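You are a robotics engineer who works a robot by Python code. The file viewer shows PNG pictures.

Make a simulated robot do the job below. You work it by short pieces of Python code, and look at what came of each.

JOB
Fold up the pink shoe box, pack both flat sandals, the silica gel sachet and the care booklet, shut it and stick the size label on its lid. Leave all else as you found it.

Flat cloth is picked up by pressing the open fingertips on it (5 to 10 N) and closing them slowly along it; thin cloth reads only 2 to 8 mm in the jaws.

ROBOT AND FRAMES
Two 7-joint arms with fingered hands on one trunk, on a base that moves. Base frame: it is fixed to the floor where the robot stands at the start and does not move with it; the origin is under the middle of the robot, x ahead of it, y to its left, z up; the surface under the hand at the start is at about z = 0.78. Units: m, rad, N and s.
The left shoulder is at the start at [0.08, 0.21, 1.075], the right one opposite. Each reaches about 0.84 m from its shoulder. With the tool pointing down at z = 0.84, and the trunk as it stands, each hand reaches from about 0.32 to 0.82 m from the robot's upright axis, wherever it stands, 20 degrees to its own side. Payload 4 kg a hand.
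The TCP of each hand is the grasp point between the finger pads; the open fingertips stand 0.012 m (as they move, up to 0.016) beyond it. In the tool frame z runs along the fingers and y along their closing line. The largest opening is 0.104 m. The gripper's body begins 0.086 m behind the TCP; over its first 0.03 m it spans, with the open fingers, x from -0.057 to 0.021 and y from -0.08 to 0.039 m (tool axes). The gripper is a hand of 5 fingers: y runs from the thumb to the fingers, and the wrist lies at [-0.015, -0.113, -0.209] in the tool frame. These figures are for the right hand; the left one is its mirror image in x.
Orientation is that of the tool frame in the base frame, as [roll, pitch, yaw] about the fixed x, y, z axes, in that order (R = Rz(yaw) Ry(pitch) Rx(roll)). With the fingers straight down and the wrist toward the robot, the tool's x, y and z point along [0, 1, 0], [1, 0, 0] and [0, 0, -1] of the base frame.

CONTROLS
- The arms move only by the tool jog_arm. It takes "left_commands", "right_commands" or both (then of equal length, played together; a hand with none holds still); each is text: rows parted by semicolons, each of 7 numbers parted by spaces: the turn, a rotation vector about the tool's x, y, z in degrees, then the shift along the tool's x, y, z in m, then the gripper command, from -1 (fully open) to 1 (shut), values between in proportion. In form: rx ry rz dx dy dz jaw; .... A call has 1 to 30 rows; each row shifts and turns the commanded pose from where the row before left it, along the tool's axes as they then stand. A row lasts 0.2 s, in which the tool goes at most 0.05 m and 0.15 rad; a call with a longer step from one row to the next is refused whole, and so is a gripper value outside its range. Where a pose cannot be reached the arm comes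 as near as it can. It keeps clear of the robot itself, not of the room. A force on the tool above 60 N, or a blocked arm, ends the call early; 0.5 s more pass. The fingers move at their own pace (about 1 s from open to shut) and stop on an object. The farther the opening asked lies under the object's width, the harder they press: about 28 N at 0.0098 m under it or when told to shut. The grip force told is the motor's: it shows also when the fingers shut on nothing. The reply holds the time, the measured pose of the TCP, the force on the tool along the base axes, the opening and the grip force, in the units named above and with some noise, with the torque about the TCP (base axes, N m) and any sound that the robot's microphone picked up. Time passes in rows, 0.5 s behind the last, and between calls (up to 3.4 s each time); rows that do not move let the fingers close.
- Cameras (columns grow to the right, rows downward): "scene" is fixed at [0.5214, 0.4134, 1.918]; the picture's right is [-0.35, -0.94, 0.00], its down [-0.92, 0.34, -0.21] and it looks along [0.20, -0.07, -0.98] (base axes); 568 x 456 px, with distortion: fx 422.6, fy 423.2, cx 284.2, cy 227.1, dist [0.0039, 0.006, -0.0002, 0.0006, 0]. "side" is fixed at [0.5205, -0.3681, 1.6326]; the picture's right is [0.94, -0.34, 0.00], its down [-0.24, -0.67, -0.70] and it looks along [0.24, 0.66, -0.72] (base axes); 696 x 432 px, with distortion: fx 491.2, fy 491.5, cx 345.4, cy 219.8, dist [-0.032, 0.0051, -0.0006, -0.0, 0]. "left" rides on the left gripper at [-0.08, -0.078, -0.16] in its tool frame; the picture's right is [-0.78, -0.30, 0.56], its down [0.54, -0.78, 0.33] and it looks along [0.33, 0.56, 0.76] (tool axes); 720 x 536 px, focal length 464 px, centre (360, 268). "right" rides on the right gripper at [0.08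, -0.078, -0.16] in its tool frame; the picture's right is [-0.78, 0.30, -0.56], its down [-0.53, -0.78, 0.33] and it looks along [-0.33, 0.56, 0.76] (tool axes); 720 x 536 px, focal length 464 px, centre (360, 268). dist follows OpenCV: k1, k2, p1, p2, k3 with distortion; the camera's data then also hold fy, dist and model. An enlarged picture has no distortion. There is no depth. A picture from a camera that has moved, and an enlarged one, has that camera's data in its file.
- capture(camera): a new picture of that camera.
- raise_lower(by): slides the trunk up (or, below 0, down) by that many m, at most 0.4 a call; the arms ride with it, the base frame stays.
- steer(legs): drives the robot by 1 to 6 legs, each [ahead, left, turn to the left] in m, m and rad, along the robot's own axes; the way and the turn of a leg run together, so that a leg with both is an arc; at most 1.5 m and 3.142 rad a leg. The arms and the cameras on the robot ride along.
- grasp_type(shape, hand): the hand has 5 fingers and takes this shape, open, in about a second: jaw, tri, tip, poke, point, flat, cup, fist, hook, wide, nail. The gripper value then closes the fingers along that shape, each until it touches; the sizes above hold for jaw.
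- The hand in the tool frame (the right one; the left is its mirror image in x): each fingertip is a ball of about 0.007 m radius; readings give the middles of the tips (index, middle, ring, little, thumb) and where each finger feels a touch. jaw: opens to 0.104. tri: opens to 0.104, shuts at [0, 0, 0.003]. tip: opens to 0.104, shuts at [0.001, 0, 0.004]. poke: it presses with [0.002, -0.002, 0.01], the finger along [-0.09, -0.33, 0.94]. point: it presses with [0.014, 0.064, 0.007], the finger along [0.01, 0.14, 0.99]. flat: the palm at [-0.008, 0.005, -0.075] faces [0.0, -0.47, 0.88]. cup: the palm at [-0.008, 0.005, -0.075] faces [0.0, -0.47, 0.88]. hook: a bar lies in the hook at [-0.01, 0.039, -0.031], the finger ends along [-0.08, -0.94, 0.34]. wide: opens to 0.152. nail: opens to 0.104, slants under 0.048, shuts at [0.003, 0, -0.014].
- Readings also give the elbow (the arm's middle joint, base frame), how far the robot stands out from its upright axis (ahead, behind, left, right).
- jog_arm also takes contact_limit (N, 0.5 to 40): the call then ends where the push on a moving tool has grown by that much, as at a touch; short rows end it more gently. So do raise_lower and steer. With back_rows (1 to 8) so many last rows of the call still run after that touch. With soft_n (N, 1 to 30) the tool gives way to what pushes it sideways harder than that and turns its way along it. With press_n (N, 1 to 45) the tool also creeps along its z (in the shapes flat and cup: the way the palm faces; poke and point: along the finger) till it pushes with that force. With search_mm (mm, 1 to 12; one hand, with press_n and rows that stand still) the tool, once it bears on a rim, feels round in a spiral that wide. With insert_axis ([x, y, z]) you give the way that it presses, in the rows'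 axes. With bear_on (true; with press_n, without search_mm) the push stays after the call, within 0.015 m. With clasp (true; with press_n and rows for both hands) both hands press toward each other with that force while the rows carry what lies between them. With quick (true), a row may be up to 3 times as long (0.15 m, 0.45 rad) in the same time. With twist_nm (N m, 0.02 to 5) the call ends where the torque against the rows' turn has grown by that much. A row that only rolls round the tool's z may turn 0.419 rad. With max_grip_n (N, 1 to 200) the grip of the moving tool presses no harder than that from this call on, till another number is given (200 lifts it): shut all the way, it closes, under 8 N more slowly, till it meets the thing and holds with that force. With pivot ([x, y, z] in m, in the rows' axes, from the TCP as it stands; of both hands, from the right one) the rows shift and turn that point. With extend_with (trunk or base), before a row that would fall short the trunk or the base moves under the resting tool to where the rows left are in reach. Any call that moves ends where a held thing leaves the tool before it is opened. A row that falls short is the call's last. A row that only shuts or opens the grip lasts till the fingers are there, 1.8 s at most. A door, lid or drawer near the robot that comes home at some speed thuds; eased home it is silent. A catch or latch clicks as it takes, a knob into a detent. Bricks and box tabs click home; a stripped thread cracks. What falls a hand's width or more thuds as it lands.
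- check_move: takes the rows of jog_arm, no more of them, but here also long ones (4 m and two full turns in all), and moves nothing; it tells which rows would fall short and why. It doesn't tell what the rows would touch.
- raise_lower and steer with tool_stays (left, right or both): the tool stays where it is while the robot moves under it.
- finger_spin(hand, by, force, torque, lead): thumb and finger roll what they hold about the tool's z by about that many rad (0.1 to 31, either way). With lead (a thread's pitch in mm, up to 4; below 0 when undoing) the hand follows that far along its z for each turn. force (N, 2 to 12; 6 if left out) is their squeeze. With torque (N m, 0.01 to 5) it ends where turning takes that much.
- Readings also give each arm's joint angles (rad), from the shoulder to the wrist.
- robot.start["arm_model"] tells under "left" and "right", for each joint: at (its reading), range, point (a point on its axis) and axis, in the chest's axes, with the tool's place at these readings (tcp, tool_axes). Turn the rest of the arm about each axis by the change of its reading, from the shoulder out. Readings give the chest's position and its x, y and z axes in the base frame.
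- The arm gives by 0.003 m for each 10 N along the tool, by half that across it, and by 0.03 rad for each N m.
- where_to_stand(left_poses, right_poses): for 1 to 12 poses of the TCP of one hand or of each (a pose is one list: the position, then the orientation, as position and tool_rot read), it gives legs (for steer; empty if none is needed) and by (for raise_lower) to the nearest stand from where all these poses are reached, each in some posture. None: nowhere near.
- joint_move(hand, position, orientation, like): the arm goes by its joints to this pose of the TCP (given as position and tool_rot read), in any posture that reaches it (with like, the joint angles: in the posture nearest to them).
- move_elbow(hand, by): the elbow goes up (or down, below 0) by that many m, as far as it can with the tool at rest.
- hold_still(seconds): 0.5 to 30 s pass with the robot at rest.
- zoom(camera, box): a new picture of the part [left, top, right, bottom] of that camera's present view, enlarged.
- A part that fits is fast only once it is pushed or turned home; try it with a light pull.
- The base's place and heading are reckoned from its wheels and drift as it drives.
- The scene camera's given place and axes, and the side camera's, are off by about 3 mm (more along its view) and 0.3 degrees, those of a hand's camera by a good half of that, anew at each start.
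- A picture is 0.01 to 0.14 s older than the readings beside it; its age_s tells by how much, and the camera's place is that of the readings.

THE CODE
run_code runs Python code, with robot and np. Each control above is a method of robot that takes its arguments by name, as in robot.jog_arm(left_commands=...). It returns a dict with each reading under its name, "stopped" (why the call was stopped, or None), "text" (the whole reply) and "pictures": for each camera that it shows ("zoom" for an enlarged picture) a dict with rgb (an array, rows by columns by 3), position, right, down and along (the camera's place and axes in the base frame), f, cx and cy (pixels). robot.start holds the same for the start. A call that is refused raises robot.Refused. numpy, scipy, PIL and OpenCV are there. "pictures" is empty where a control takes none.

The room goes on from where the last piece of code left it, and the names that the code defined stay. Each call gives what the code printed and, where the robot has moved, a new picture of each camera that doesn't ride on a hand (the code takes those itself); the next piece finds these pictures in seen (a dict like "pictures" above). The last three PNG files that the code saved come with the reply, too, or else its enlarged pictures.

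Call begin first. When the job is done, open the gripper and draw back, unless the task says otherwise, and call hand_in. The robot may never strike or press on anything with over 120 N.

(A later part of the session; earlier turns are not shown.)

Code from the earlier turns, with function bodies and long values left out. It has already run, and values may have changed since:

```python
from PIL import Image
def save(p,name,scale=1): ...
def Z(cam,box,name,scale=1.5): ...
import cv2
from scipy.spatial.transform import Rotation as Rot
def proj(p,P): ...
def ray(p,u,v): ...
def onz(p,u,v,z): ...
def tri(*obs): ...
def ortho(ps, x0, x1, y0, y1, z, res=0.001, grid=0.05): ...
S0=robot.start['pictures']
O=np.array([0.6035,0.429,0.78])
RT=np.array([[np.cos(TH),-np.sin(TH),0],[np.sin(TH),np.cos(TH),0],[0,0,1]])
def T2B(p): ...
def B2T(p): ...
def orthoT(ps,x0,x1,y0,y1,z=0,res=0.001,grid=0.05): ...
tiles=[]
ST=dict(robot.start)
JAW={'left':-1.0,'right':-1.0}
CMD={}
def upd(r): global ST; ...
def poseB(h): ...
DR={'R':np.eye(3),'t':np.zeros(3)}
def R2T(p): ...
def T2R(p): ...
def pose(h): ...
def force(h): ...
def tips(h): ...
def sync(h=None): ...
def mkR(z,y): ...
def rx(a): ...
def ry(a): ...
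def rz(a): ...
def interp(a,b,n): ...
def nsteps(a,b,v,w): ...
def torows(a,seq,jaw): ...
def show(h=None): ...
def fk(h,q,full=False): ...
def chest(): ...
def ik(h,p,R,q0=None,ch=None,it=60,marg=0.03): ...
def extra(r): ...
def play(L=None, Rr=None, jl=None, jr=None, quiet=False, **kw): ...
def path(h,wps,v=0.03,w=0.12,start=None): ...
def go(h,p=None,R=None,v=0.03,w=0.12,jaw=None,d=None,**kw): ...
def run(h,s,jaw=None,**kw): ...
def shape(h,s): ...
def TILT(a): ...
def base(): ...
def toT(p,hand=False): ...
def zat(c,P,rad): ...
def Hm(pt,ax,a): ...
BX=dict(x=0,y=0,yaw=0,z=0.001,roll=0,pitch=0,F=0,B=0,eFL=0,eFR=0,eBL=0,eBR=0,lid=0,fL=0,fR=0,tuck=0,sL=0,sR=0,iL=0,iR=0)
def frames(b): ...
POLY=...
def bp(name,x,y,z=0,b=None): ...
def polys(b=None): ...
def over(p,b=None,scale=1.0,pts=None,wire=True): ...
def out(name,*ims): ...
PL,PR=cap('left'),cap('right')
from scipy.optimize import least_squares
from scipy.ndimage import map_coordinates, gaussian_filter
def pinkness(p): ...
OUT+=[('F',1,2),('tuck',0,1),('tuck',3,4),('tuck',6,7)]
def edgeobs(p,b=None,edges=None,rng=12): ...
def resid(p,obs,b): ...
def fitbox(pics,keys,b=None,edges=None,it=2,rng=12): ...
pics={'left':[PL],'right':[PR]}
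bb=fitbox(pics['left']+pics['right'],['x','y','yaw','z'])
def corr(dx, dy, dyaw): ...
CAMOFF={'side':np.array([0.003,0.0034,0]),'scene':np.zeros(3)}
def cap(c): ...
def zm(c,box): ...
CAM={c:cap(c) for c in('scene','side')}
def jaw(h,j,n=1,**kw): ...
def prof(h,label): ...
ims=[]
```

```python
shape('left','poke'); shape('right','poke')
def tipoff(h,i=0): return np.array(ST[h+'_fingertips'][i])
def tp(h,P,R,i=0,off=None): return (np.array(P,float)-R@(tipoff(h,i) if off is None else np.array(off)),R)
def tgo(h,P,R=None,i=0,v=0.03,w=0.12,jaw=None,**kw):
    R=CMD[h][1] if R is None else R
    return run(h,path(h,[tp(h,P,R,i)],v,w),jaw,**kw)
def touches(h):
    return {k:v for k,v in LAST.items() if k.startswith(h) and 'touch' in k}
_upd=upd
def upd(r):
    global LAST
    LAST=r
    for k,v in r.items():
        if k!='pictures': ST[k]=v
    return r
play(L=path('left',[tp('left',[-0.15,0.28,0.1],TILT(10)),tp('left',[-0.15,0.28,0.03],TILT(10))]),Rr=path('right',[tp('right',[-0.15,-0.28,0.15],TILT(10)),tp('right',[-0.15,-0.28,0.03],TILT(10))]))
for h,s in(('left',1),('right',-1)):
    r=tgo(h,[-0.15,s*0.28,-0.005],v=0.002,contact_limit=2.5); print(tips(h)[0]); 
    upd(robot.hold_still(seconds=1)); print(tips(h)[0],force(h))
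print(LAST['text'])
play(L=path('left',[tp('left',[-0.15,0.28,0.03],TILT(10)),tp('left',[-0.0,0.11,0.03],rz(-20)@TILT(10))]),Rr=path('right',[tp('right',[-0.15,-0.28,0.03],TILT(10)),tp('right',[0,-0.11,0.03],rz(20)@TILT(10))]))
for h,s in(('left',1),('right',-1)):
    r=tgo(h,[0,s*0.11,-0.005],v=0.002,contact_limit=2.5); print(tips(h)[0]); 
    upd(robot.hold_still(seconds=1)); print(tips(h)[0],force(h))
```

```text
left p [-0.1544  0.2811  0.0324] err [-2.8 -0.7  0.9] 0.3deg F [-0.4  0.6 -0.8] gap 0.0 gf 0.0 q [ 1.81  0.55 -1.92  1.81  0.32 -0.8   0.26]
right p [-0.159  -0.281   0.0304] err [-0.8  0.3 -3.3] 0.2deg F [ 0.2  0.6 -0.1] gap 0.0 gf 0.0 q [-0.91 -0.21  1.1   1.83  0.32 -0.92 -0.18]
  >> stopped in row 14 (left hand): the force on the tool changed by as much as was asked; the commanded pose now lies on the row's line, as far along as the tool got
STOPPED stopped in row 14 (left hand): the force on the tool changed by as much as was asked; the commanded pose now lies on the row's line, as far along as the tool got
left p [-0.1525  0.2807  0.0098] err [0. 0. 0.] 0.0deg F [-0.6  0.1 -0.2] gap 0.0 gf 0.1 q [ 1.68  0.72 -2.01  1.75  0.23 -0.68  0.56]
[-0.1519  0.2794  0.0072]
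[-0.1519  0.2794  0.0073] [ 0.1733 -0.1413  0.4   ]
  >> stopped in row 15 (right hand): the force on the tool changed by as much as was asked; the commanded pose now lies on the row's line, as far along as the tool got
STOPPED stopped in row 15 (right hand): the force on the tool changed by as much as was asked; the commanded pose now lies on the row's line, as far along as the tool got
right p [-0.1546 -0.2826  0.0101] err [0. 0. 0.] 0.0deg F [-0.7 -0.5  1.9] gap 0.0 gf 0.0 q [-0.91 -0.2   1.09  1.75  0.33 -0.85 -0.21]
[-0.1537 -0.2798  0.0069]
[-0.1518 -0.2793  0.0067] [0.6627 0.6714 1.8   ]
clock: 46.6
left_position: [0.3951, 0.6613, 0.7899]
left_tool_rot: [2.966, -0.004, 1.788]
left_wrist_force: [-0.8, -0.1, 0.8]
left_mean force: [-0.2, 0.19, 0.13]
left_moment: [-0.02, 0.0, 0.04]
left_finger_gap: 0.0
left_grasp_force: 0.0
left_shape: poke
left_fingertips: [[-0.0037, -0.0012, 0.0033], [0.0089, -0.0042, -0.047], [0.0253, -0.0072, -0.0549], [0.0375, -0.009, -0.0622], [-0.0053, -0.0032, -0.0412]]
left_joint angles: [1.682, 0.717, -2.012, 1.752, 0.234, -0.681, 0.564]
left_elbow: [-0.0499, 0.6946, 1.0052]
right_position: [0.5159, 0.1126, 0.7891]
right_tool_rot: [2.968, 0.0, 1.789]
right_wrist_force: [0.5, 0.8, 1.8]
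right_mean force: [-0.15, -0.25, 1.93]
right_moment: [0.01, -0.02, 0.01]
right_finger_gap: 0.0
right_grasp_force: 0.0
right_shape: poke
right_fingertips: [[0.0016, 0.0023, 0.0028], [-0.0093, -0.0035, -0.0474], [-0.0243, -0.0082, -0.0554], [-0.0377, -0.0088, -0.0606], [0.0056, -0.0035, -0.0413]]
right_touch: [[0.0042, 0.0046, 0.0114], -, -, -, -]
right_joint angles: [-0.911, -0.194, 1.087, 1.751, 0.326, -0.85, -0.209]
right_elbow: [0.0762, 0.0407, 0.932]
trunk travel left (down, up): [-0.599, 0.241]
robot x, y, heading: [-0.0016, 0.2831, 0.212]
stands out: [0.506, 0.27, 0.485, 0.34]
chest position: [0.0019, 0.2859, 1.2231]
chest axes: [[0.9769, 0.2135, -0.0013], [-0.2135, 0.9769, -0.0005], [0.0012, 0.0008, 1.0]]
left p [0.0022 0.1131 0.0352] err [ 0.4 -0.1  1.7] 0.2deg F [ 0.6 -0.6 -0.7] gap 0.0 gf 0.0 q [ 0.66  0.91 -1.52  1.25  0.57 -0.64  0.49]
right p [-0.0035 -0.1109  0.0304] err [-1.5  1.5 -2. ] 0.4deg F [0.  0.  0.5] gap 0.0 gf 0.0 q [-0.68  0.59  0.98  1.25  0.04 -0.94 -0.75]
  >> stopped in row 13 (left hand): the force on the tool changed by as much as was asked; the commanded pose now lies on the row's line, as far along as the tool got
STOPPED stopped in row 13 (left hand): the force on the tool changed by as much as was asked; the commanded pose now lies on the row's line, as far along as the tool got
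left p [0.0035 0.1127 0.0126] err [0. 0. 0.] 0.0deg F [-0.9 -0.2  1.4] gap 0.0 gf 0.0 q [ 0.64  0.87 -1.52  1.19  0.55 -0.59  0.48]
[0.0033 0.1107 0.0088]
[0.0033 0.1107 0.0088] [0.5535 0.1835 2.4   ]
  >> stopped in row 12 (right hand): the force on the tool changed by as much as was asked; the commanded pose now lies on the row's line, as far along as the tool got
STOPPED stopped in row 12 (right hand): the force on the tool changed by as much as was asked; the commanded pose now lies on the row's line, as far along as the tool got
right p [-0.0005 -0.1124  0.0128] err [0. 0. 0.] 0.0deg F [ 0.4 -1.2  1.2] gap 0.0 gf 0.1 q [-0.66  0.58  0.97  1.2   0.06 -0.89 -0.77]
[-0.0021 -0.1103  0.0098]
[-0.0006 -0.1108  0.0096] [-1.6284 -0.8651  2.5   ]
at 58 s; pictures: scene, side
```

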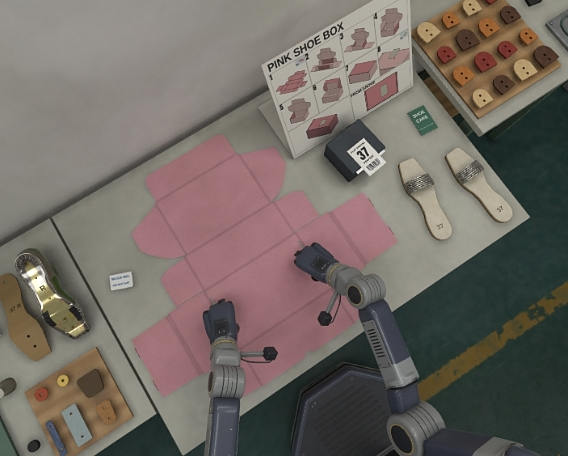

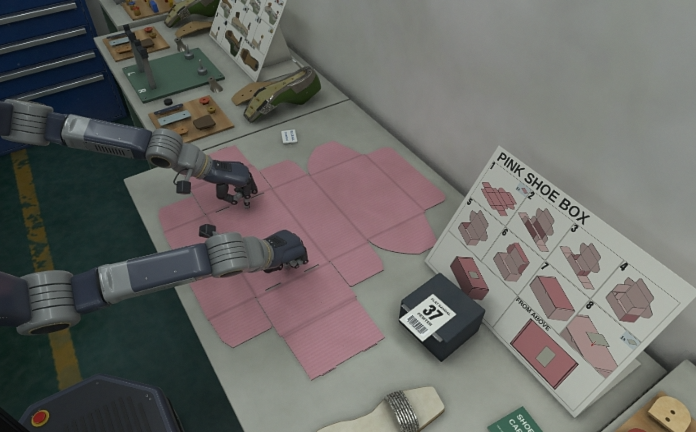

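```python
def both(dl=None,dr=None,v=0.01,**kw):
    n=max(1,int(np.ceil(max(np.linalg.norm(d) for d in(dl,dr) if d is not None)/v)))
    f=lambda h,d: None if d is None else interp(CMD[h],(CMD[h][0]+np.array(d),CMD[h][1]),n)
    return play(L=f('left',dl),Rr=f('right',dr),**kw)
def mf(h,s=0.6):
    upd(robot.hold_still(seconds=s)); return {k:np.round(RT.T@DR['R']@np.array(ST[k+'_mean force']),2) for k in('left','right')} if h is None else np.round(RT.T@DR['R']@np.array(ST[h+'_mean force']),2)
both([0,0,-0.0007],[0,0,-0.0007]); print(mf(None))
both([-0.03,0,0],[-0.03,0,0],v=0.005); print(mf(None))
BX['x']=-0.03
BX=fitbox([cap('scene')],['x','y','yaw'])
```

```text
left p [0.0011 0.1131 0.0128] err [-2.4  0.3  0.9] 0.1deg F [0.7 0.2 1.5] gap 0.0 gf 0.1 q [ 0.64  0.87 -1.52  1.2   0.54 -0.59  0.48]
right p [-0.0007 -0.1128  0.0129] err [-0.3 -0.3  0.8] 0.1deg F [-0.8  0.9  2.5] gap 0.0 gf 0.2 q [-0.66  0.58  0.97  1.2   0.06 -0.89 -0.77]
{'left': array([-0.57, -0.24,  1.04]), 'right': array([-1.06, -0.03,  3.08])}
left p [-0.0279  0.1136  0.0139] err [-1.5  0.9  2. ] 0.1deg F [ 0.6 -0.2  2.5] gap 0.0 gf 0.0 q [ 0.74  0.8  -1.55  1.32  0.45 -0.64  0.5 ]
right p [-0.0304 -0.1112  0.0125] err [0.  1.2 0.4] 0.2deg F [ 0.9 -0.3  1.9] gap 0.0 gf 0.0 q [-0.76  0.48  0.99  1.33  0.1  -0.92 -0.71]
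{'left': array([ 1.04, -0.08,  2.48]), 'right': array([0.37, 0.55, 1.97])}
fit {'x': 0.002, 'y': 0.0002, 'yaw': 0.079} n 218 mad 0.65
at 61 s; pictures: scene, side
```

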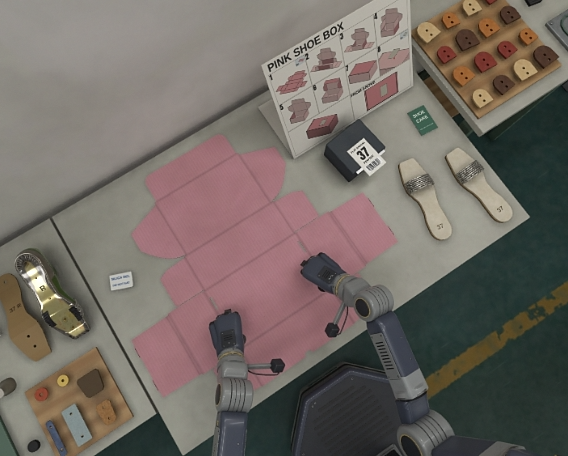

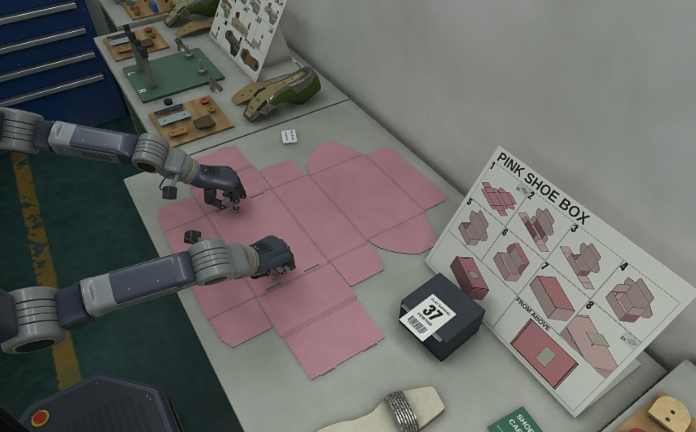

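```python
BX['x']=0.001
both([0,0,0.04],[0,0,0.04],v=0.02,quiet=True)
shape('left','point'); shape('right','point')
RL=rz(-20)@TILT(10);RR=rz(20)@TILT(10)
play(L=path('left',[tp('left',[0.04,0.11,0.04],RL),tp('left',[0.04,0.11,0.018],RL)]),Rr=path('right',[tp('right',[0.04,-0.11,0.04],RR),tp('right',[0.04,-0.11,0.018],RR)]),quiet=True)
def down(h,dz=0.02,lim=3,v=0.002):
    r=go(h,d=[0,0,-dz],v=v,contact_limit=lim,quiet=True); return r
def extra(r):
    keys=('clock','left_','right_','trunk','robot x','stands','chest','stopped in')
    L=[l for l in r['text'].split('\n') if not l.startswith(keys) and 'joints allow' not in l]
    if L: print('  >>',' | '.join(L))
def tch(h):
    for l in LAST['text'].split('\n'):
        if l.startswith(h+'_touch'): return l
for h in('left','right'): down(h); print(tips(h)[0],mf(h),tch(h),tipoff(h))
both([0,0,-0.001],[0,0,-0.001]); print(mf(None))
both([-0.03,0,0],[-0.03,0,0],v=0.005); print(mf(None),tch('left'),tch('right'))
BX=fitbox([cap('scene')],['x','y','yaw'],b={**BX,'x':-0.015})
```

```text
STOPPED stopped in row 9 (left hand): the force on the tool changed by as much as was asked; the commanded pose now lies on the row's line, as far along as the tool got
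[0.0406 0.1083 0.0092] [-0.21  0.16  2.56] left_touch: [[-0.0139, 0.0616, 0.0054], -, -, -, -] [-0.0142  0.0632 -0.0012]
STOPPED stopped in row 7 (right hand): the force on the tool changed by as much as was asked; the commanded pose now lies on the row's line, as far along as the tool got
[ 0.0418 -0.109   0.0126] [0.22 0.33 0.14] None [ 0.0137  0.0622 -0.0003]
left p [-0.0134  0.1424 -0.0028] err [-0.4  0.1  0.5] 0.3deg F [0.1 0.2 3.2] gap 0.0 gf 0.0 q [ 0.77  0.83 -1.58  1.22  0.56 -0.53  0.4 ]
right p [-0.012  -0.1409 -0.0031] err [-0.3  2.  -2.1] 0.0deg F [ 0.5 -0.  -0.1] gap 0.0955 gf 0.0 q [-0.62  0.52  0.98  1.22  0.16 -0.9  -0.85]
{'left': array([0.4 , 0.14, 2.98]), 'right': array([0.17, 0.01, 0.2 ])}
left p [-0.0429  0.143  -0.0053] err [ 0.1  0.7 -2. ] 0.1deg F [1.2 0.2 1.8] gap 0.0959 gf 0.0 q [ 0.88  0.76 -1.62  1.35  0.48 -0.58  0.41]
right p [-0.0418 -0.1431 -0.0022] err [-0.1 -0.2 -1.2] 0.1deg F [-0.1  0.6  0.3] gap 0.0955 gf 0.0 q [-0.71  0.41  1.    1.34  0.21 -0.92 -0.79]
{'left': array([ 1.02, -0.07,  2.19]), 'right': array([-0.05,  0.1 ,  0.16])} left_touch: [[-0.0136, 0.0604, 0.0048], -, -, -, -] None
fit {'x': 0.0019, 'y': -0.0001, 'yaw': 0.0985} n 224 mad 0.67
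at 76 s; pictures: scene, side
```

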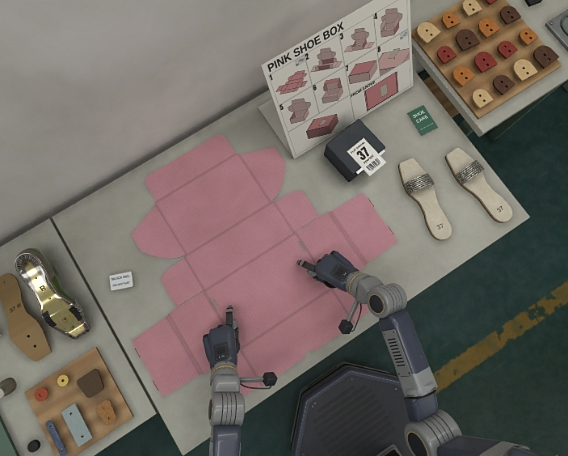

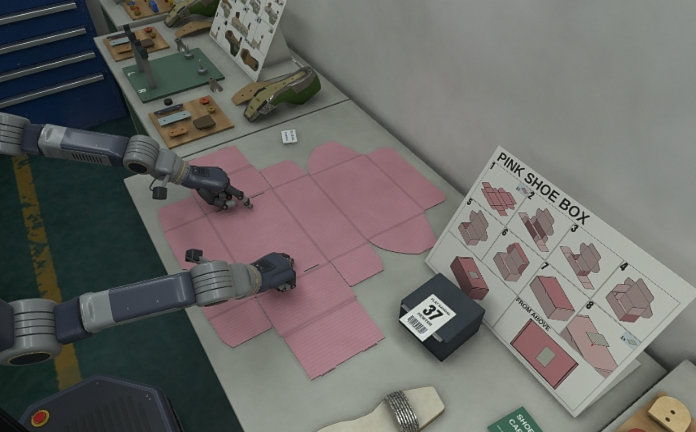

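```python
def press(h,N,it=6,dirn=(0,0,-1),k=0.0004,mx=0.002):
    dirn=np.array(dirn,float)
    for i in range(it):
        f=-mf(h,0.5)@dirn
        if abs(f-N)<max(0.8,0.15*N): break
        go(h,d=dirn*np.clip((N-f)*k,-mx,mx),quiet=True)
    print(h,'press',round(f,1),tips(h)[0],tch(h))
press('right',6); press('left',6)
for i in range(3):
    both([-0.01,0,0],[-0.01,0,0],v=0.003,quiet=True); print(force('left'),force('right'),mf(None),tips('left')[0],tips('right')[0])
BX=fitbox([cap('scene')],['x','y','yaw'],b={**BX,'x':-0.015})
```

```text
right press 6.0 [ 0.0098 -0.1071  0.0075] right_touch: [[0.0141, 0.0619, 0.0048], -, -, -, -]
left press 6.2 [0.0092 0.1097 0.008 ] left_touch: [[-0.0134, 0.0612, 0.0045], -, -, -, -]
[1.7143 0.3335 3.8   ] [ 1.9298 -0.5346  4.3   ] {'left': array([ 2.17, -0.37,  4.6 ]), 'right': array([ 0.92, -0.32,  4.49])} [0.001  0.1094 0.0083] [ 0.0015 -0.1087  0.0092]
[ 1.171  -0.2622  6.4   ] [2.7673 0.9176 5.    ] {'left': array([ 1.  , -0.2 ,  5.93]), 'right': array([2.88, 0.04, 4.82])} [-0.0085  0.1092  0.0084] [-0.0071 -0.1079  0.0077]
[3.2217 0.201  6.1   ] [2.1483 0.4413 5.4   ] {'left': array([ 2.75, -0.69,  6.1 ]), 'right': array([2.08, 0.52, 5.33])} [-0.0198  0.1089  0.0069] [-0.018  -0.1083  0.0082]
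fit {'x': -0.0011, 'y': -0.0001, 'yaw': 0.0799} n 190 mad 0.61
at 92 s; pictures: scene, side
```

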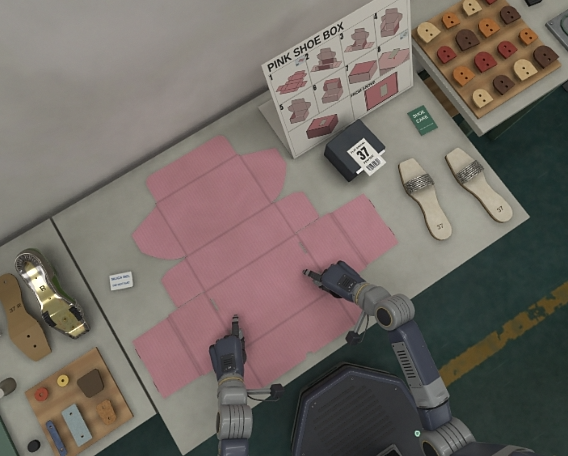

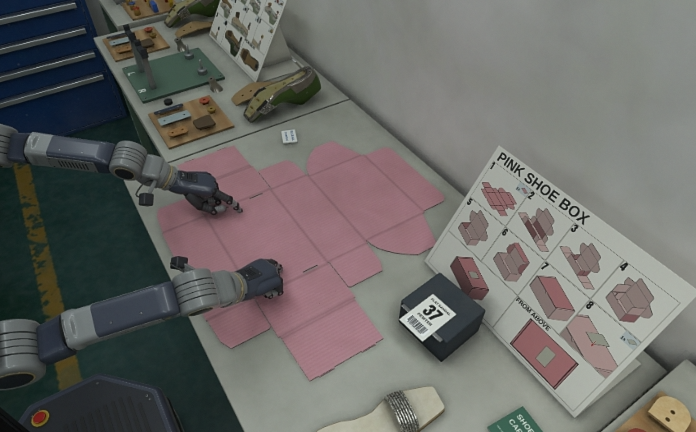

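```python
def chk(h,p,R,q0=None,ch=None):
    q,e,a=ik(h,p,R,q0,ch); print(h,'ik',np.round(q,2),'err %.3f %.1f'%(e,a)); return q
go('right',d=[0,0,0.06],quiet=True); shape('right','nail'); jaw('right',0.2)
print(ST['right_fingertips'],ST['right_finger_gap'])
Rn=rz(90)@TILT(3)
chk('right',[0,-0.35,0.0],Rn)
r=robot.check_move(right_commands=torows(CMD['right'],[(np.array([0,-0.35,0.05]),Rn),(np.array([0,-0.35,0.0]),Rn),(np.array([0,-0.25,0.2]),Rn)],0.2)); print(r['text'])
go('right',[0,-0.35,0.05],Rn)
T_=tips('right'); print(T_)
out('a',over(zat('right',T_[4]*0.5+T_[0]*0.5,0.05),pts=T_,wire=False),over(zat('side',T_[4],0.06),pts=T_,wire=False))
out('b',cap('right'),zat('left',T_[4],0.07))
```

```text
[[0.001, 0.0276, -0.0135], [-0.0084, -0.0033, -0.0466], [-0.0258, -0.0062, -0.0546], [-0.036, -0.008, -0.062], [0.0007, -0.0283, -0.015]] 0.0422
right ik [ 0.41  1.17  0.54  0.06  0.09 -1.47 -2.15] err 0.039 5.8
right hand would fall short: row 1, 2, 3 (row 1: joint 4 at its end (1 is at the shoulder); short by 0.035 m and 0.209 rad; another posture of the arm reaches the last pose; with extend_with the robot looks for a place from which the rows are in reach)
right fingertips at the last pose, as now bent (base frame): [[0.654, 0.202, 0.994], [0.671, 0.172, 1.025], [0.687, 0.172, 1.033], [0.699, 0.174, 1.04], [0.666, 0.148, 0.992]]
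  >> right hand out of reach, approached as far as the arm can: row 10 (row 10: joint 4 at its end (1 is at the shoulder); short by 0.015 m and 0.087 rad)
right p [-0.0124 -0.3177  0.0494] err [-12.4  32.3  -0.6] 11.2deg F [ 0.7 -0.2  0.3] gap 0.0422 gf 0.1 q [ 0.41  1.22  0.59  0.05  0.12 -1.49 -1.96]
[[-0.0084 -0.2914  0.0649]
 [-0.0049 -0.3268  0.0963]
 [ 0.0105 -0.3325  0.1036]
 [ 0.02   -0.3368  0.1109]
 [-0.0198 -0.3468  0.0624]]
at 99 s; pictures: scene, side, a.png, b.png
```

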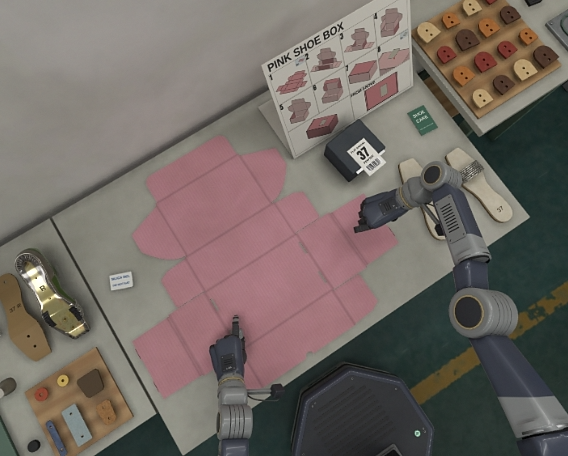

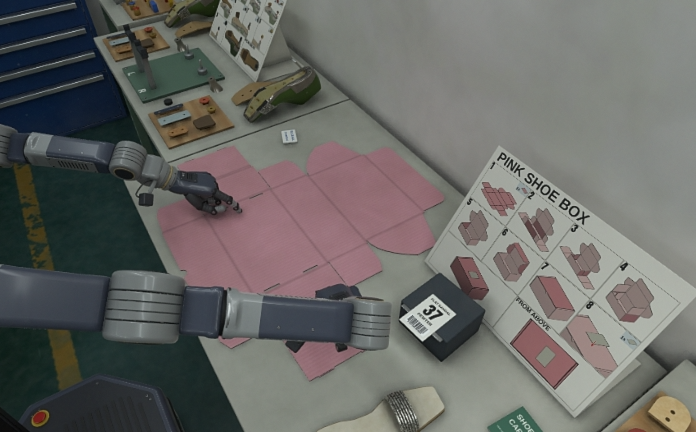

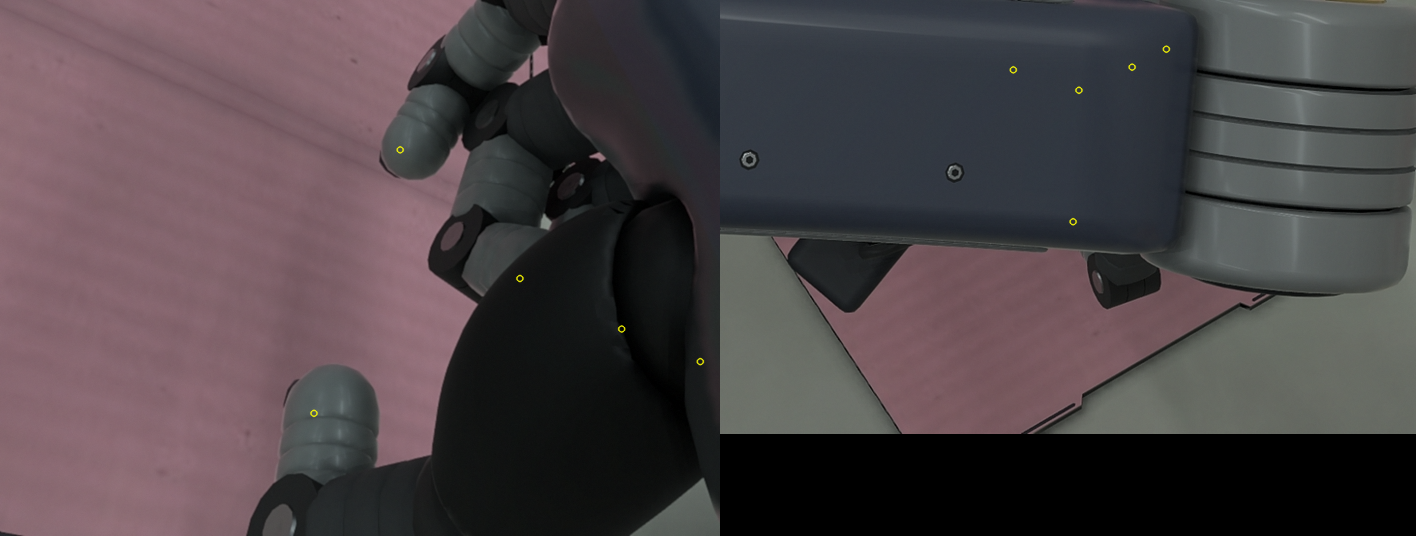

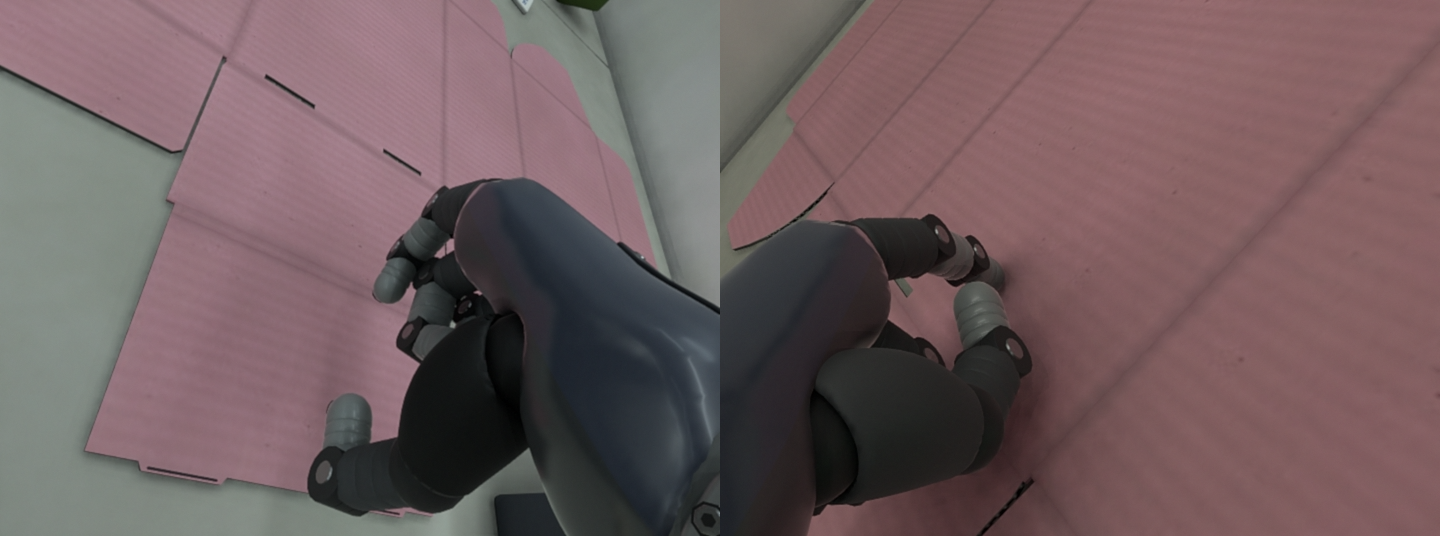

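```python
class Short(Exception): pass
_play=play
def check(L=None,Rr=None,jl=None,jr=None):
    ok=True
    for h,s in(('left',L),('right',Rr)):
        if s:
            s=list(s)
            if len(s)>30: s=[s[int(round(i))] for i in np.linspace(0,len(s)-1,30)]
            t=robot.check_move(**{h+'_commands':torows(CMD[h],s,JAW[h])})['text']
            if 'would fall short' in t: print(t.split('\n')[0]); ok=False
    return ok
def play(L=None,Rr=None,jl=None,jr=None,quiet=False,force_=False,**kw):
    if not force_ and not check(L,Rr): raise Short()
    r=_play(L,Rr,jl,jr,quiet,**kw)
    if 'out of reach' in r['text']: sync()
    return r
sync('right')
go('left',d=[0,0,0.08],quiet=True); go('right',d=[-0.02,0,0.04],quiet=True)
r=upd(robot.raise_lower(by=-0.05)); extra(r); sync(); show()
x,y,hd=base(); print(x,y,hd)
r=upd(robot.steer(legs=[[-0.54-x,0,0]])); extra(r); sync(); print(base()); show()
PL,PR=cap('left'),cap('right'); bs=fitbox([cap('scene')],['x','y','yaw'])
bb=fitbox([PL,PR],['x','y','yaw']); out('a',over(PL,bb),over(PR,bb))
```

```text
left p [-0.0733  0.1415  0.0214] err [0. 0. 0.] 0.0deg F [-0.6 -0.1 -0.2] gap 0.0002 gf 0.1 q [ 1.    0.83 -1.62  1.65  0.5  -0.81  0.45]
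right p [-0.0306 -0.3166  0.0395] err [0. 0. 0.] 0.0deg F [ 0.2 -0.1  0. ] gap 0.0422 gf 0.1 q [ 0.27  1.09  0.64  0.52  0.12 -1.78 -1.91]
-0.6223396984480831 -0.001470556006596925 -0.00826055160168443
(np.float64(-0.539374093930752), np.float64(-0.0011904362575449994), np.float64(-0.003260551601684412))
left p [0.0081 0.1419 0.0221] err [0. 0. 0.] 0.0deg F [-0.4  0.4  0.3] gap 0.0002 gf 0.1 q [ 1.    0.83 -1.62  1.65  0.5  -0.81  0.45]
right p [ 0.0489 -0.319   0.0388] err [0. 0. 0.] 0.0deg F [ 0.3 -0.8  0.4] gap 0.0422 gf 0.1 q [ 0.27  1.08  0.64  0.52  0.12 -1.78 -1.91]
fit {'x': -0.0017, 'y': -0.0001, 'yaw': 0.0921} n 225 mad 0.63
fit {'x': 0.0048, 'y': 0.001, 'yaw': -0.3183} n 102 mad 0.67
at 104 s; pictures: scene, side, a.png
```

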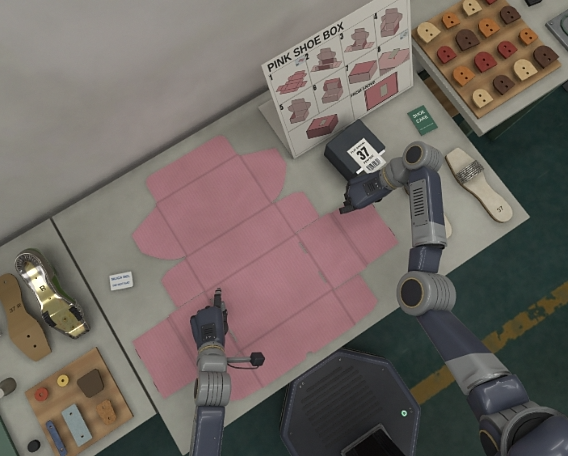

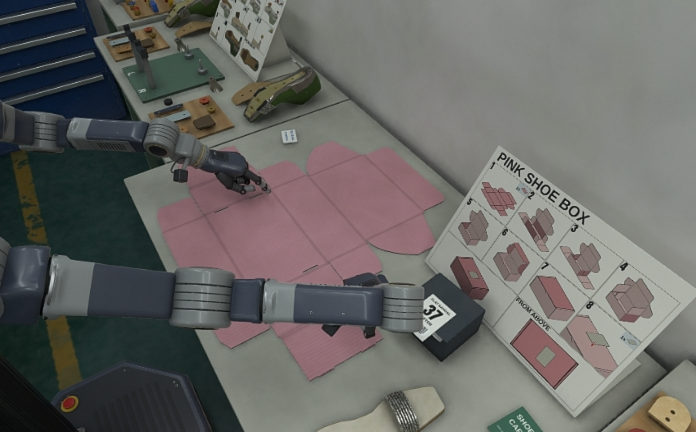

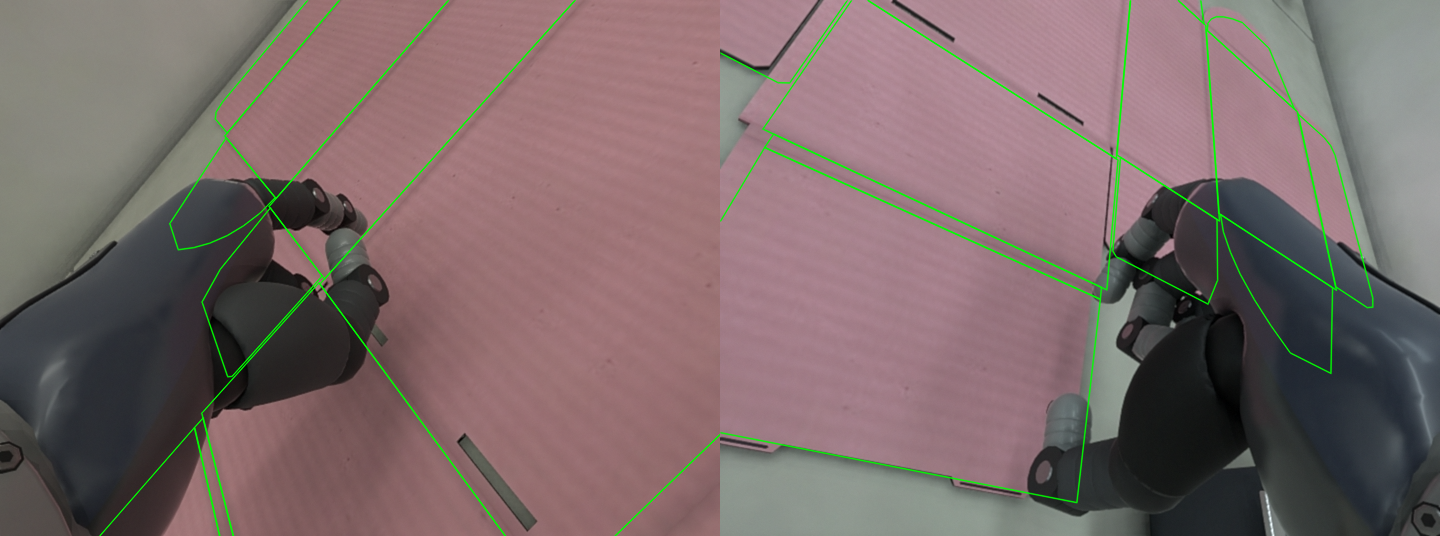

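```python
BX=bs
play(L=path('left',[([-0.08,0.2,0.17],TILT(0))]),Rr=path('right',[([0.03,-0.3,0.1],None),([-0.08,-0.2,0.17],TILT(0))]),quiet=True); mf(None)
PL,PR=cap('left'),cap('right')
bb=fitbox([PL,PR],['x','y','yaw'],b={**BX,'z':0.002},it=4,rng=16); fitbox([PL],['x','y','yaw'],b=bb);fitbox([PR],['x','y','yaw'],b=bb)
bs=fitbox([zm('scene',[100,110,420,366])],['x','y','yaw'],b={**BX,'z':0.002})
out('a',over(PL,bb),over(PR,bb))
```

```text
fit {'x': -0.0025, 'y': -0.0003, 'yaw': -0.1708} n 111 mad 0.28
fit {'x': -0.0021, 'y': -0.0001, 'yaw': -0.0905} n 70 mad 0.17
fit {'x': -0.0032, 'y': -0.0011, 'yaw': -0.0533} n 50 mad 0.24
fit {'x': -0.0023, 'y': -0.0002, 'yaw': 0.0593} n 198 mad 0.41
at 109 s; pictures: scene, side, a.png
```

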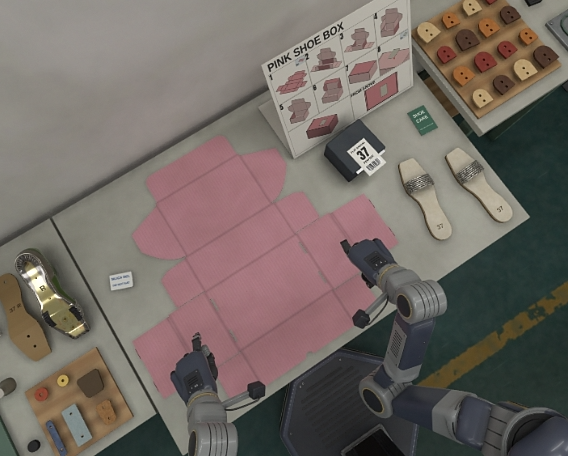

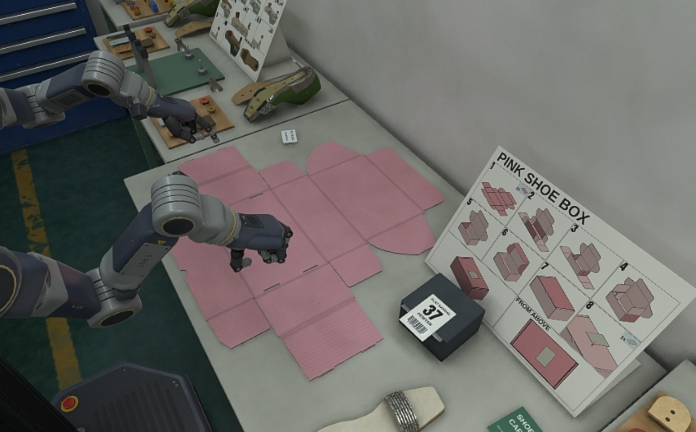

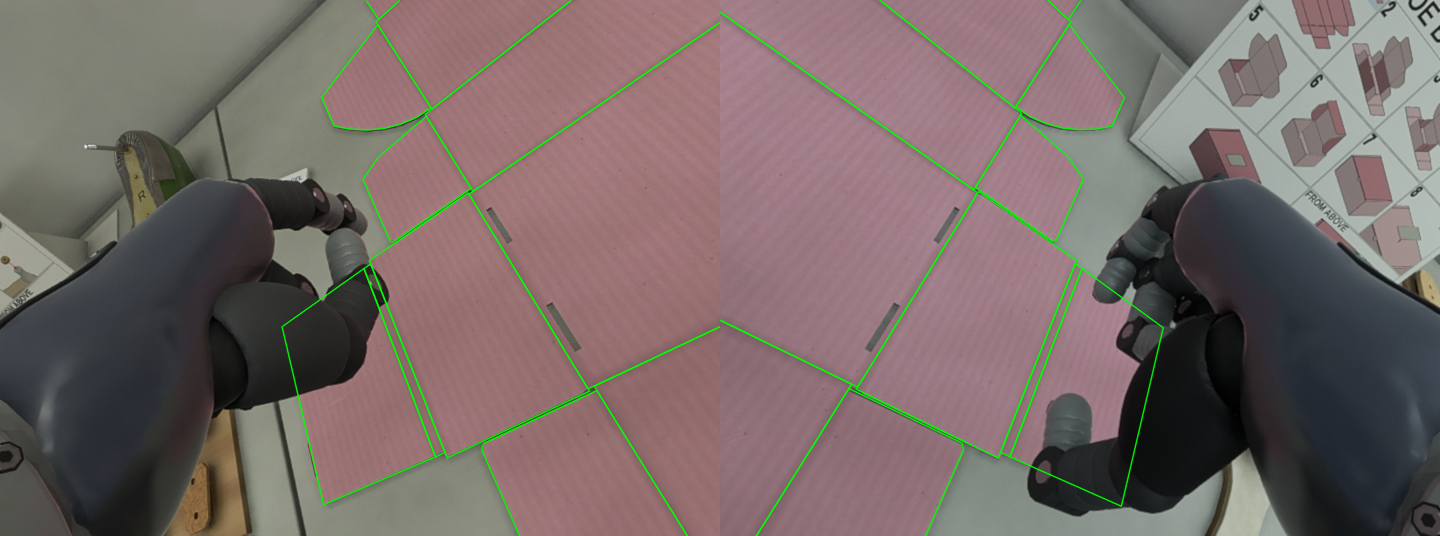

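```python
corr(0,0,-0.15); BX.update(x=-0.0024,y=-0.0003,yaw=0.03,z=0.001)
Rn=rz(90)@TILT(3); RL=rz(-20)@TILT(5)
play(L=path('left',[tp('left',[0,0.0,0.05],RL),tp('left',[0,0.0,0.014],RL)]),Rr=path('right',[tp('right',[0,-0.385,0.1],Rn,4),tp('right',[0,-0.385,0.016],Rn,4)]))
press('left',6,it=10)
press('right',2.5,it=12,k=0.0005,mx=0.0012); print(tips('right'),ST['right_fingertips'])
T_=tips('right')
out('a',over(zat('right',T_[4],0.04),pts=T_),over(zat('scene',T_[4],0.06),pts=T_))
```

```text
left p [-0.0554  0.0341  0.0095] err [-1.1 -0.7  0.7] 0.2deg F [ 0.9 -0.1  0.3] gap 0.0002 gf 0.0 q [ 0.71  0.78 -1.68  1.74  0.26 -1.07  0.83]
right p [ 0.002  -0.3552  0.0025] err [0.5 0.  0.2] 0.2deg F [-0.3 -0.1 -0.4] gap 0.0422 gf 0.1 q [ 0.51  1.01 -0.02  0.46  0.64 -1.8  -2.04]
left press 5.3 [ 0.0023 -0.0009  0.0075] left_touch: [[-0.0134, 0.0629, 0.0051], -, -, -, -]
right press 2.1 [ 0.0021 -0.3278  0.0127] right_touch: [[0.0047, 0.0246, -0.0058], -, -, -, -]
[[ 0.0021 -0.3278  0.0127]
 [ 0.0126 -0.3612  0.0439]
 [ 0.0289 -0.3637  0.0512]
 [ 0.0391 -0.366   0.0586]
 [ 0.0016 -0.3843  0.0106]] [[0.0012, 0.0276, -0.0142], [-0.0095, -0.0041, -0.0472], [-0.0258, -0.0062, -0.0546], [-0.036, -0.008, -0.062], [0.0015, -0.029, -0.0152]]
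at 130 s; pictures: scene, side, a.png
```

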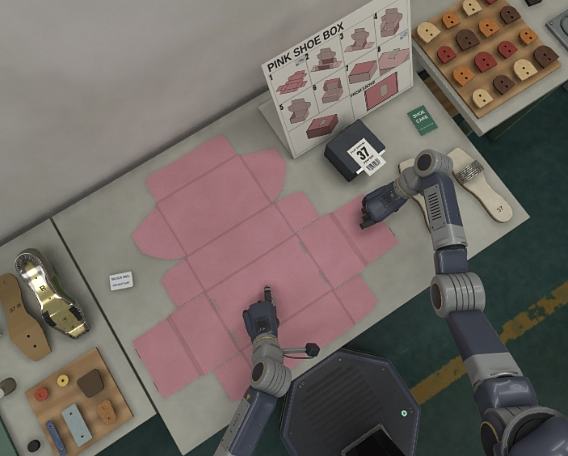

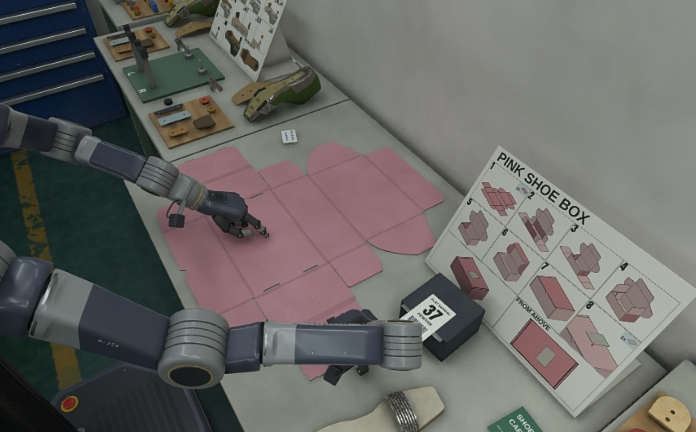

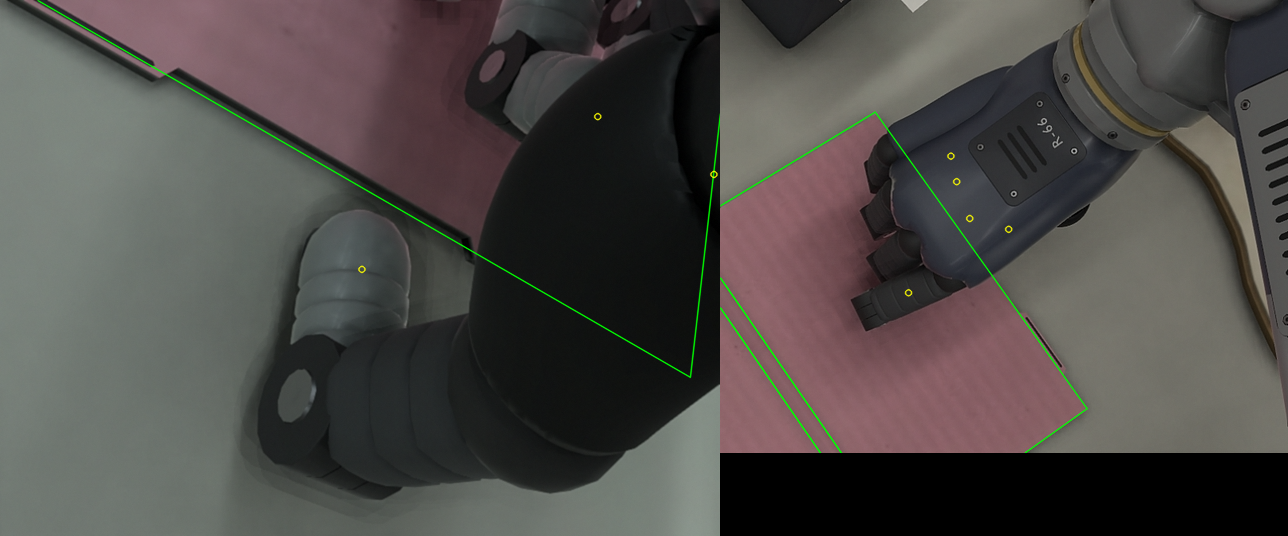

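```python
Rn=rz(90)@TILT(7); TH4=tipoff('right',4)
P=CMD['right'][0]+CMD['right'][1]@TH4
run('right',path('right',[tp('right',P,Rn,off=TH4)],w=0.03))
press('right',3,it=12,k=0.0005,mx=0.001); print(tips('right')[[0,4]])
for i in range(6):
    go('right',d=[0,0.002,0],quiet=True); print(mf('right'),tips('right')[4],tch('right'))
T_=tips('right')
out('a',zat('right',T_[4],0.04),zat('side',T_[4],0.06))
```

```text
right p [ 0.0019 -0.3525 -0.0035] err [0.4 1.8 0.6] 0.4deg F [ 0.2 -0.5  1.6] gap 0.0418 gf 0.1 q [ 0.52  1.06 -0.    0.32  0.66 -1.78 -2.1 ]
right press 2.8 [ 0.0008 -0.327   0.0142] right_touch: [-, -, -, -, [-0.0016, -0.0311, -0.0064]]
[[ 0.0008 -0.327   0.0142]
 [-0.0001 -0.3833  0.007 ]]
[ 0.05 -0.36  2.5 ] [ 0.0038 -0.3814  0.0077] right_touch: [-, -, -, -, [-0.0035, -0.0316, -0.007]]
[ 0.2  -0.55  1.58] [-0.0004 -0.3803  0.006 ] right_touch: [-, -, -, -, [-0.0027, -0.0308, -0.0071]]
[0.31 0.69 1.93] [ 0.0004 -0.3777  0.008 ] right_touch: [-, -, -, -, [-0.0022, -0.0317, -0.0063]]
[ 0.25 -0.52  2.77] [ 0.0001 -0.3764  0.0073] right_touch: [-, -, -, -, [-0.0022, -0.032, -0.0068]]
[ 0.17 -0.67  0.59] [ 0.0022 -0.3738  0.0076] right_touch: [-, -, -, -, [-0.0027, -0.0294, -0.0075]]
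[-0.43 -2.8   0.04] [ 0.0025 -0.3728  0.0076] right_touch: [-, -, -, -, [-0.0016, -0.0245, -0.0072]]
at 139 s; pictures: scene, side, a.png
```

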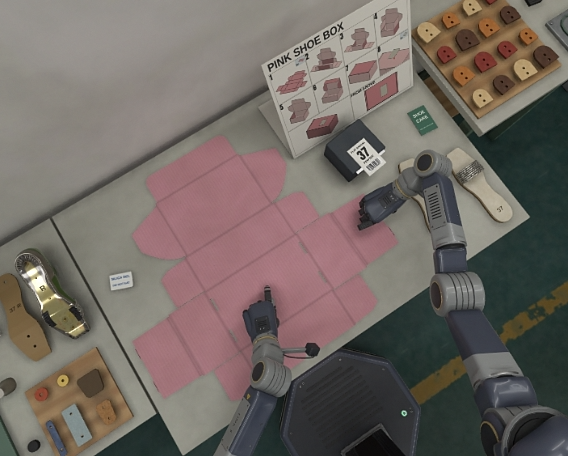

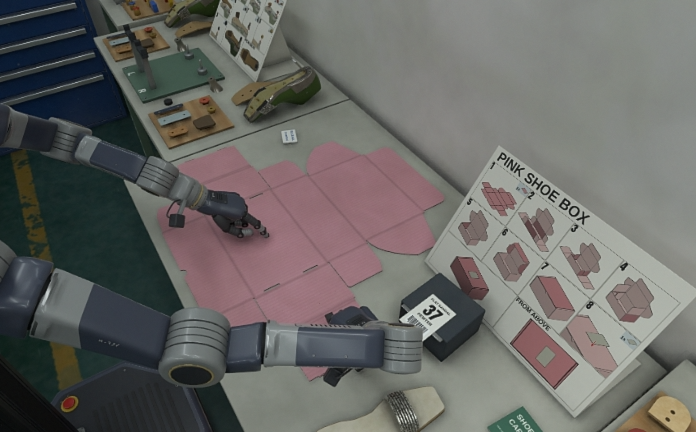

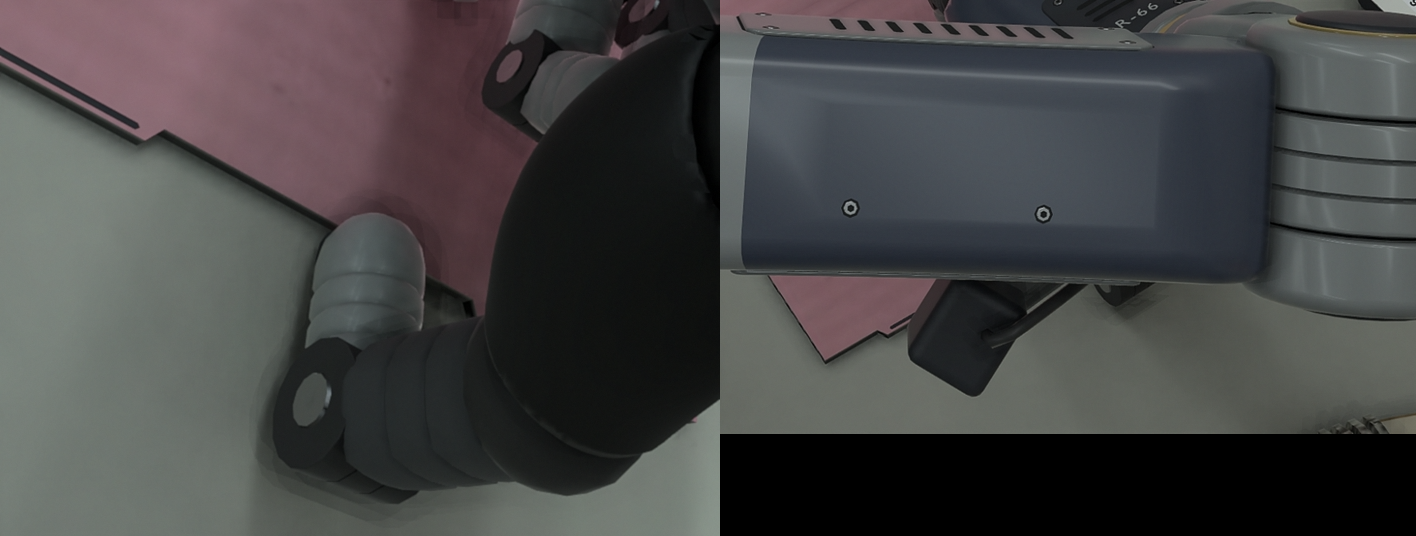

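```python
def arc(h,pt,ax,a,step=2.0,rot=1.0,ref=None,start=None,dr=0):
    p,R=start or CMD[h]; n=max(1,int(np.ceil(abs(a)/step))); pt=np.array(pt,float); ax=np.array(ax,float); ax/=np.linalg.norm(ax); o=np.zeros(3) if ref is None else np.array(ref); s=[]
    P=p+R@o; rad=(P-pt)-ax*((P-pt)@ax); rad/=np.linalg.norm(rad)
    for i in range(1,n+1):
        M=Rot.from_rotvec(ax*np.radians(a*i/n)).as_matrix(); Rr=Rot.from_rotvec(ax*np.radians(a*rot*i/n)).as_matrix()@R
        s.append((pt+M@(P+rad*dr*i/n-pt)-Rr@o,Rr))
    return s
go('right',d=[0,0.0007,0],quiet=True); print(mf('right'))
run('right',arc('right',bp('floor',0,-0.147),[-1,0,0],8,step=0.8)); print(mf(None),tch('right'))
T_=tips('right')
out('a',cap('right'),zat('side',T_[4],0.12))
```

```text
[ 0.5  -3.22  0.41]
right p [ 0.0028 -0.3392  0.0235] err [1.3 1.3 0.5] 0.2deg F [-0.5 -3.6  0. ] gap 0.0423 gf 0.1 q [ 0.47  0.94 -0.03  0.68  0.61 -1.87 -1.92]
{'left': array([-0.18,  1.08,  5.28]), 'right': array([ 0.05, -2.99,  0.25])} right_touch: [-, -, -, -, [0.0001, -0.024, -0.0076]]
at 143 s; pictures: scene, side, a.png
```

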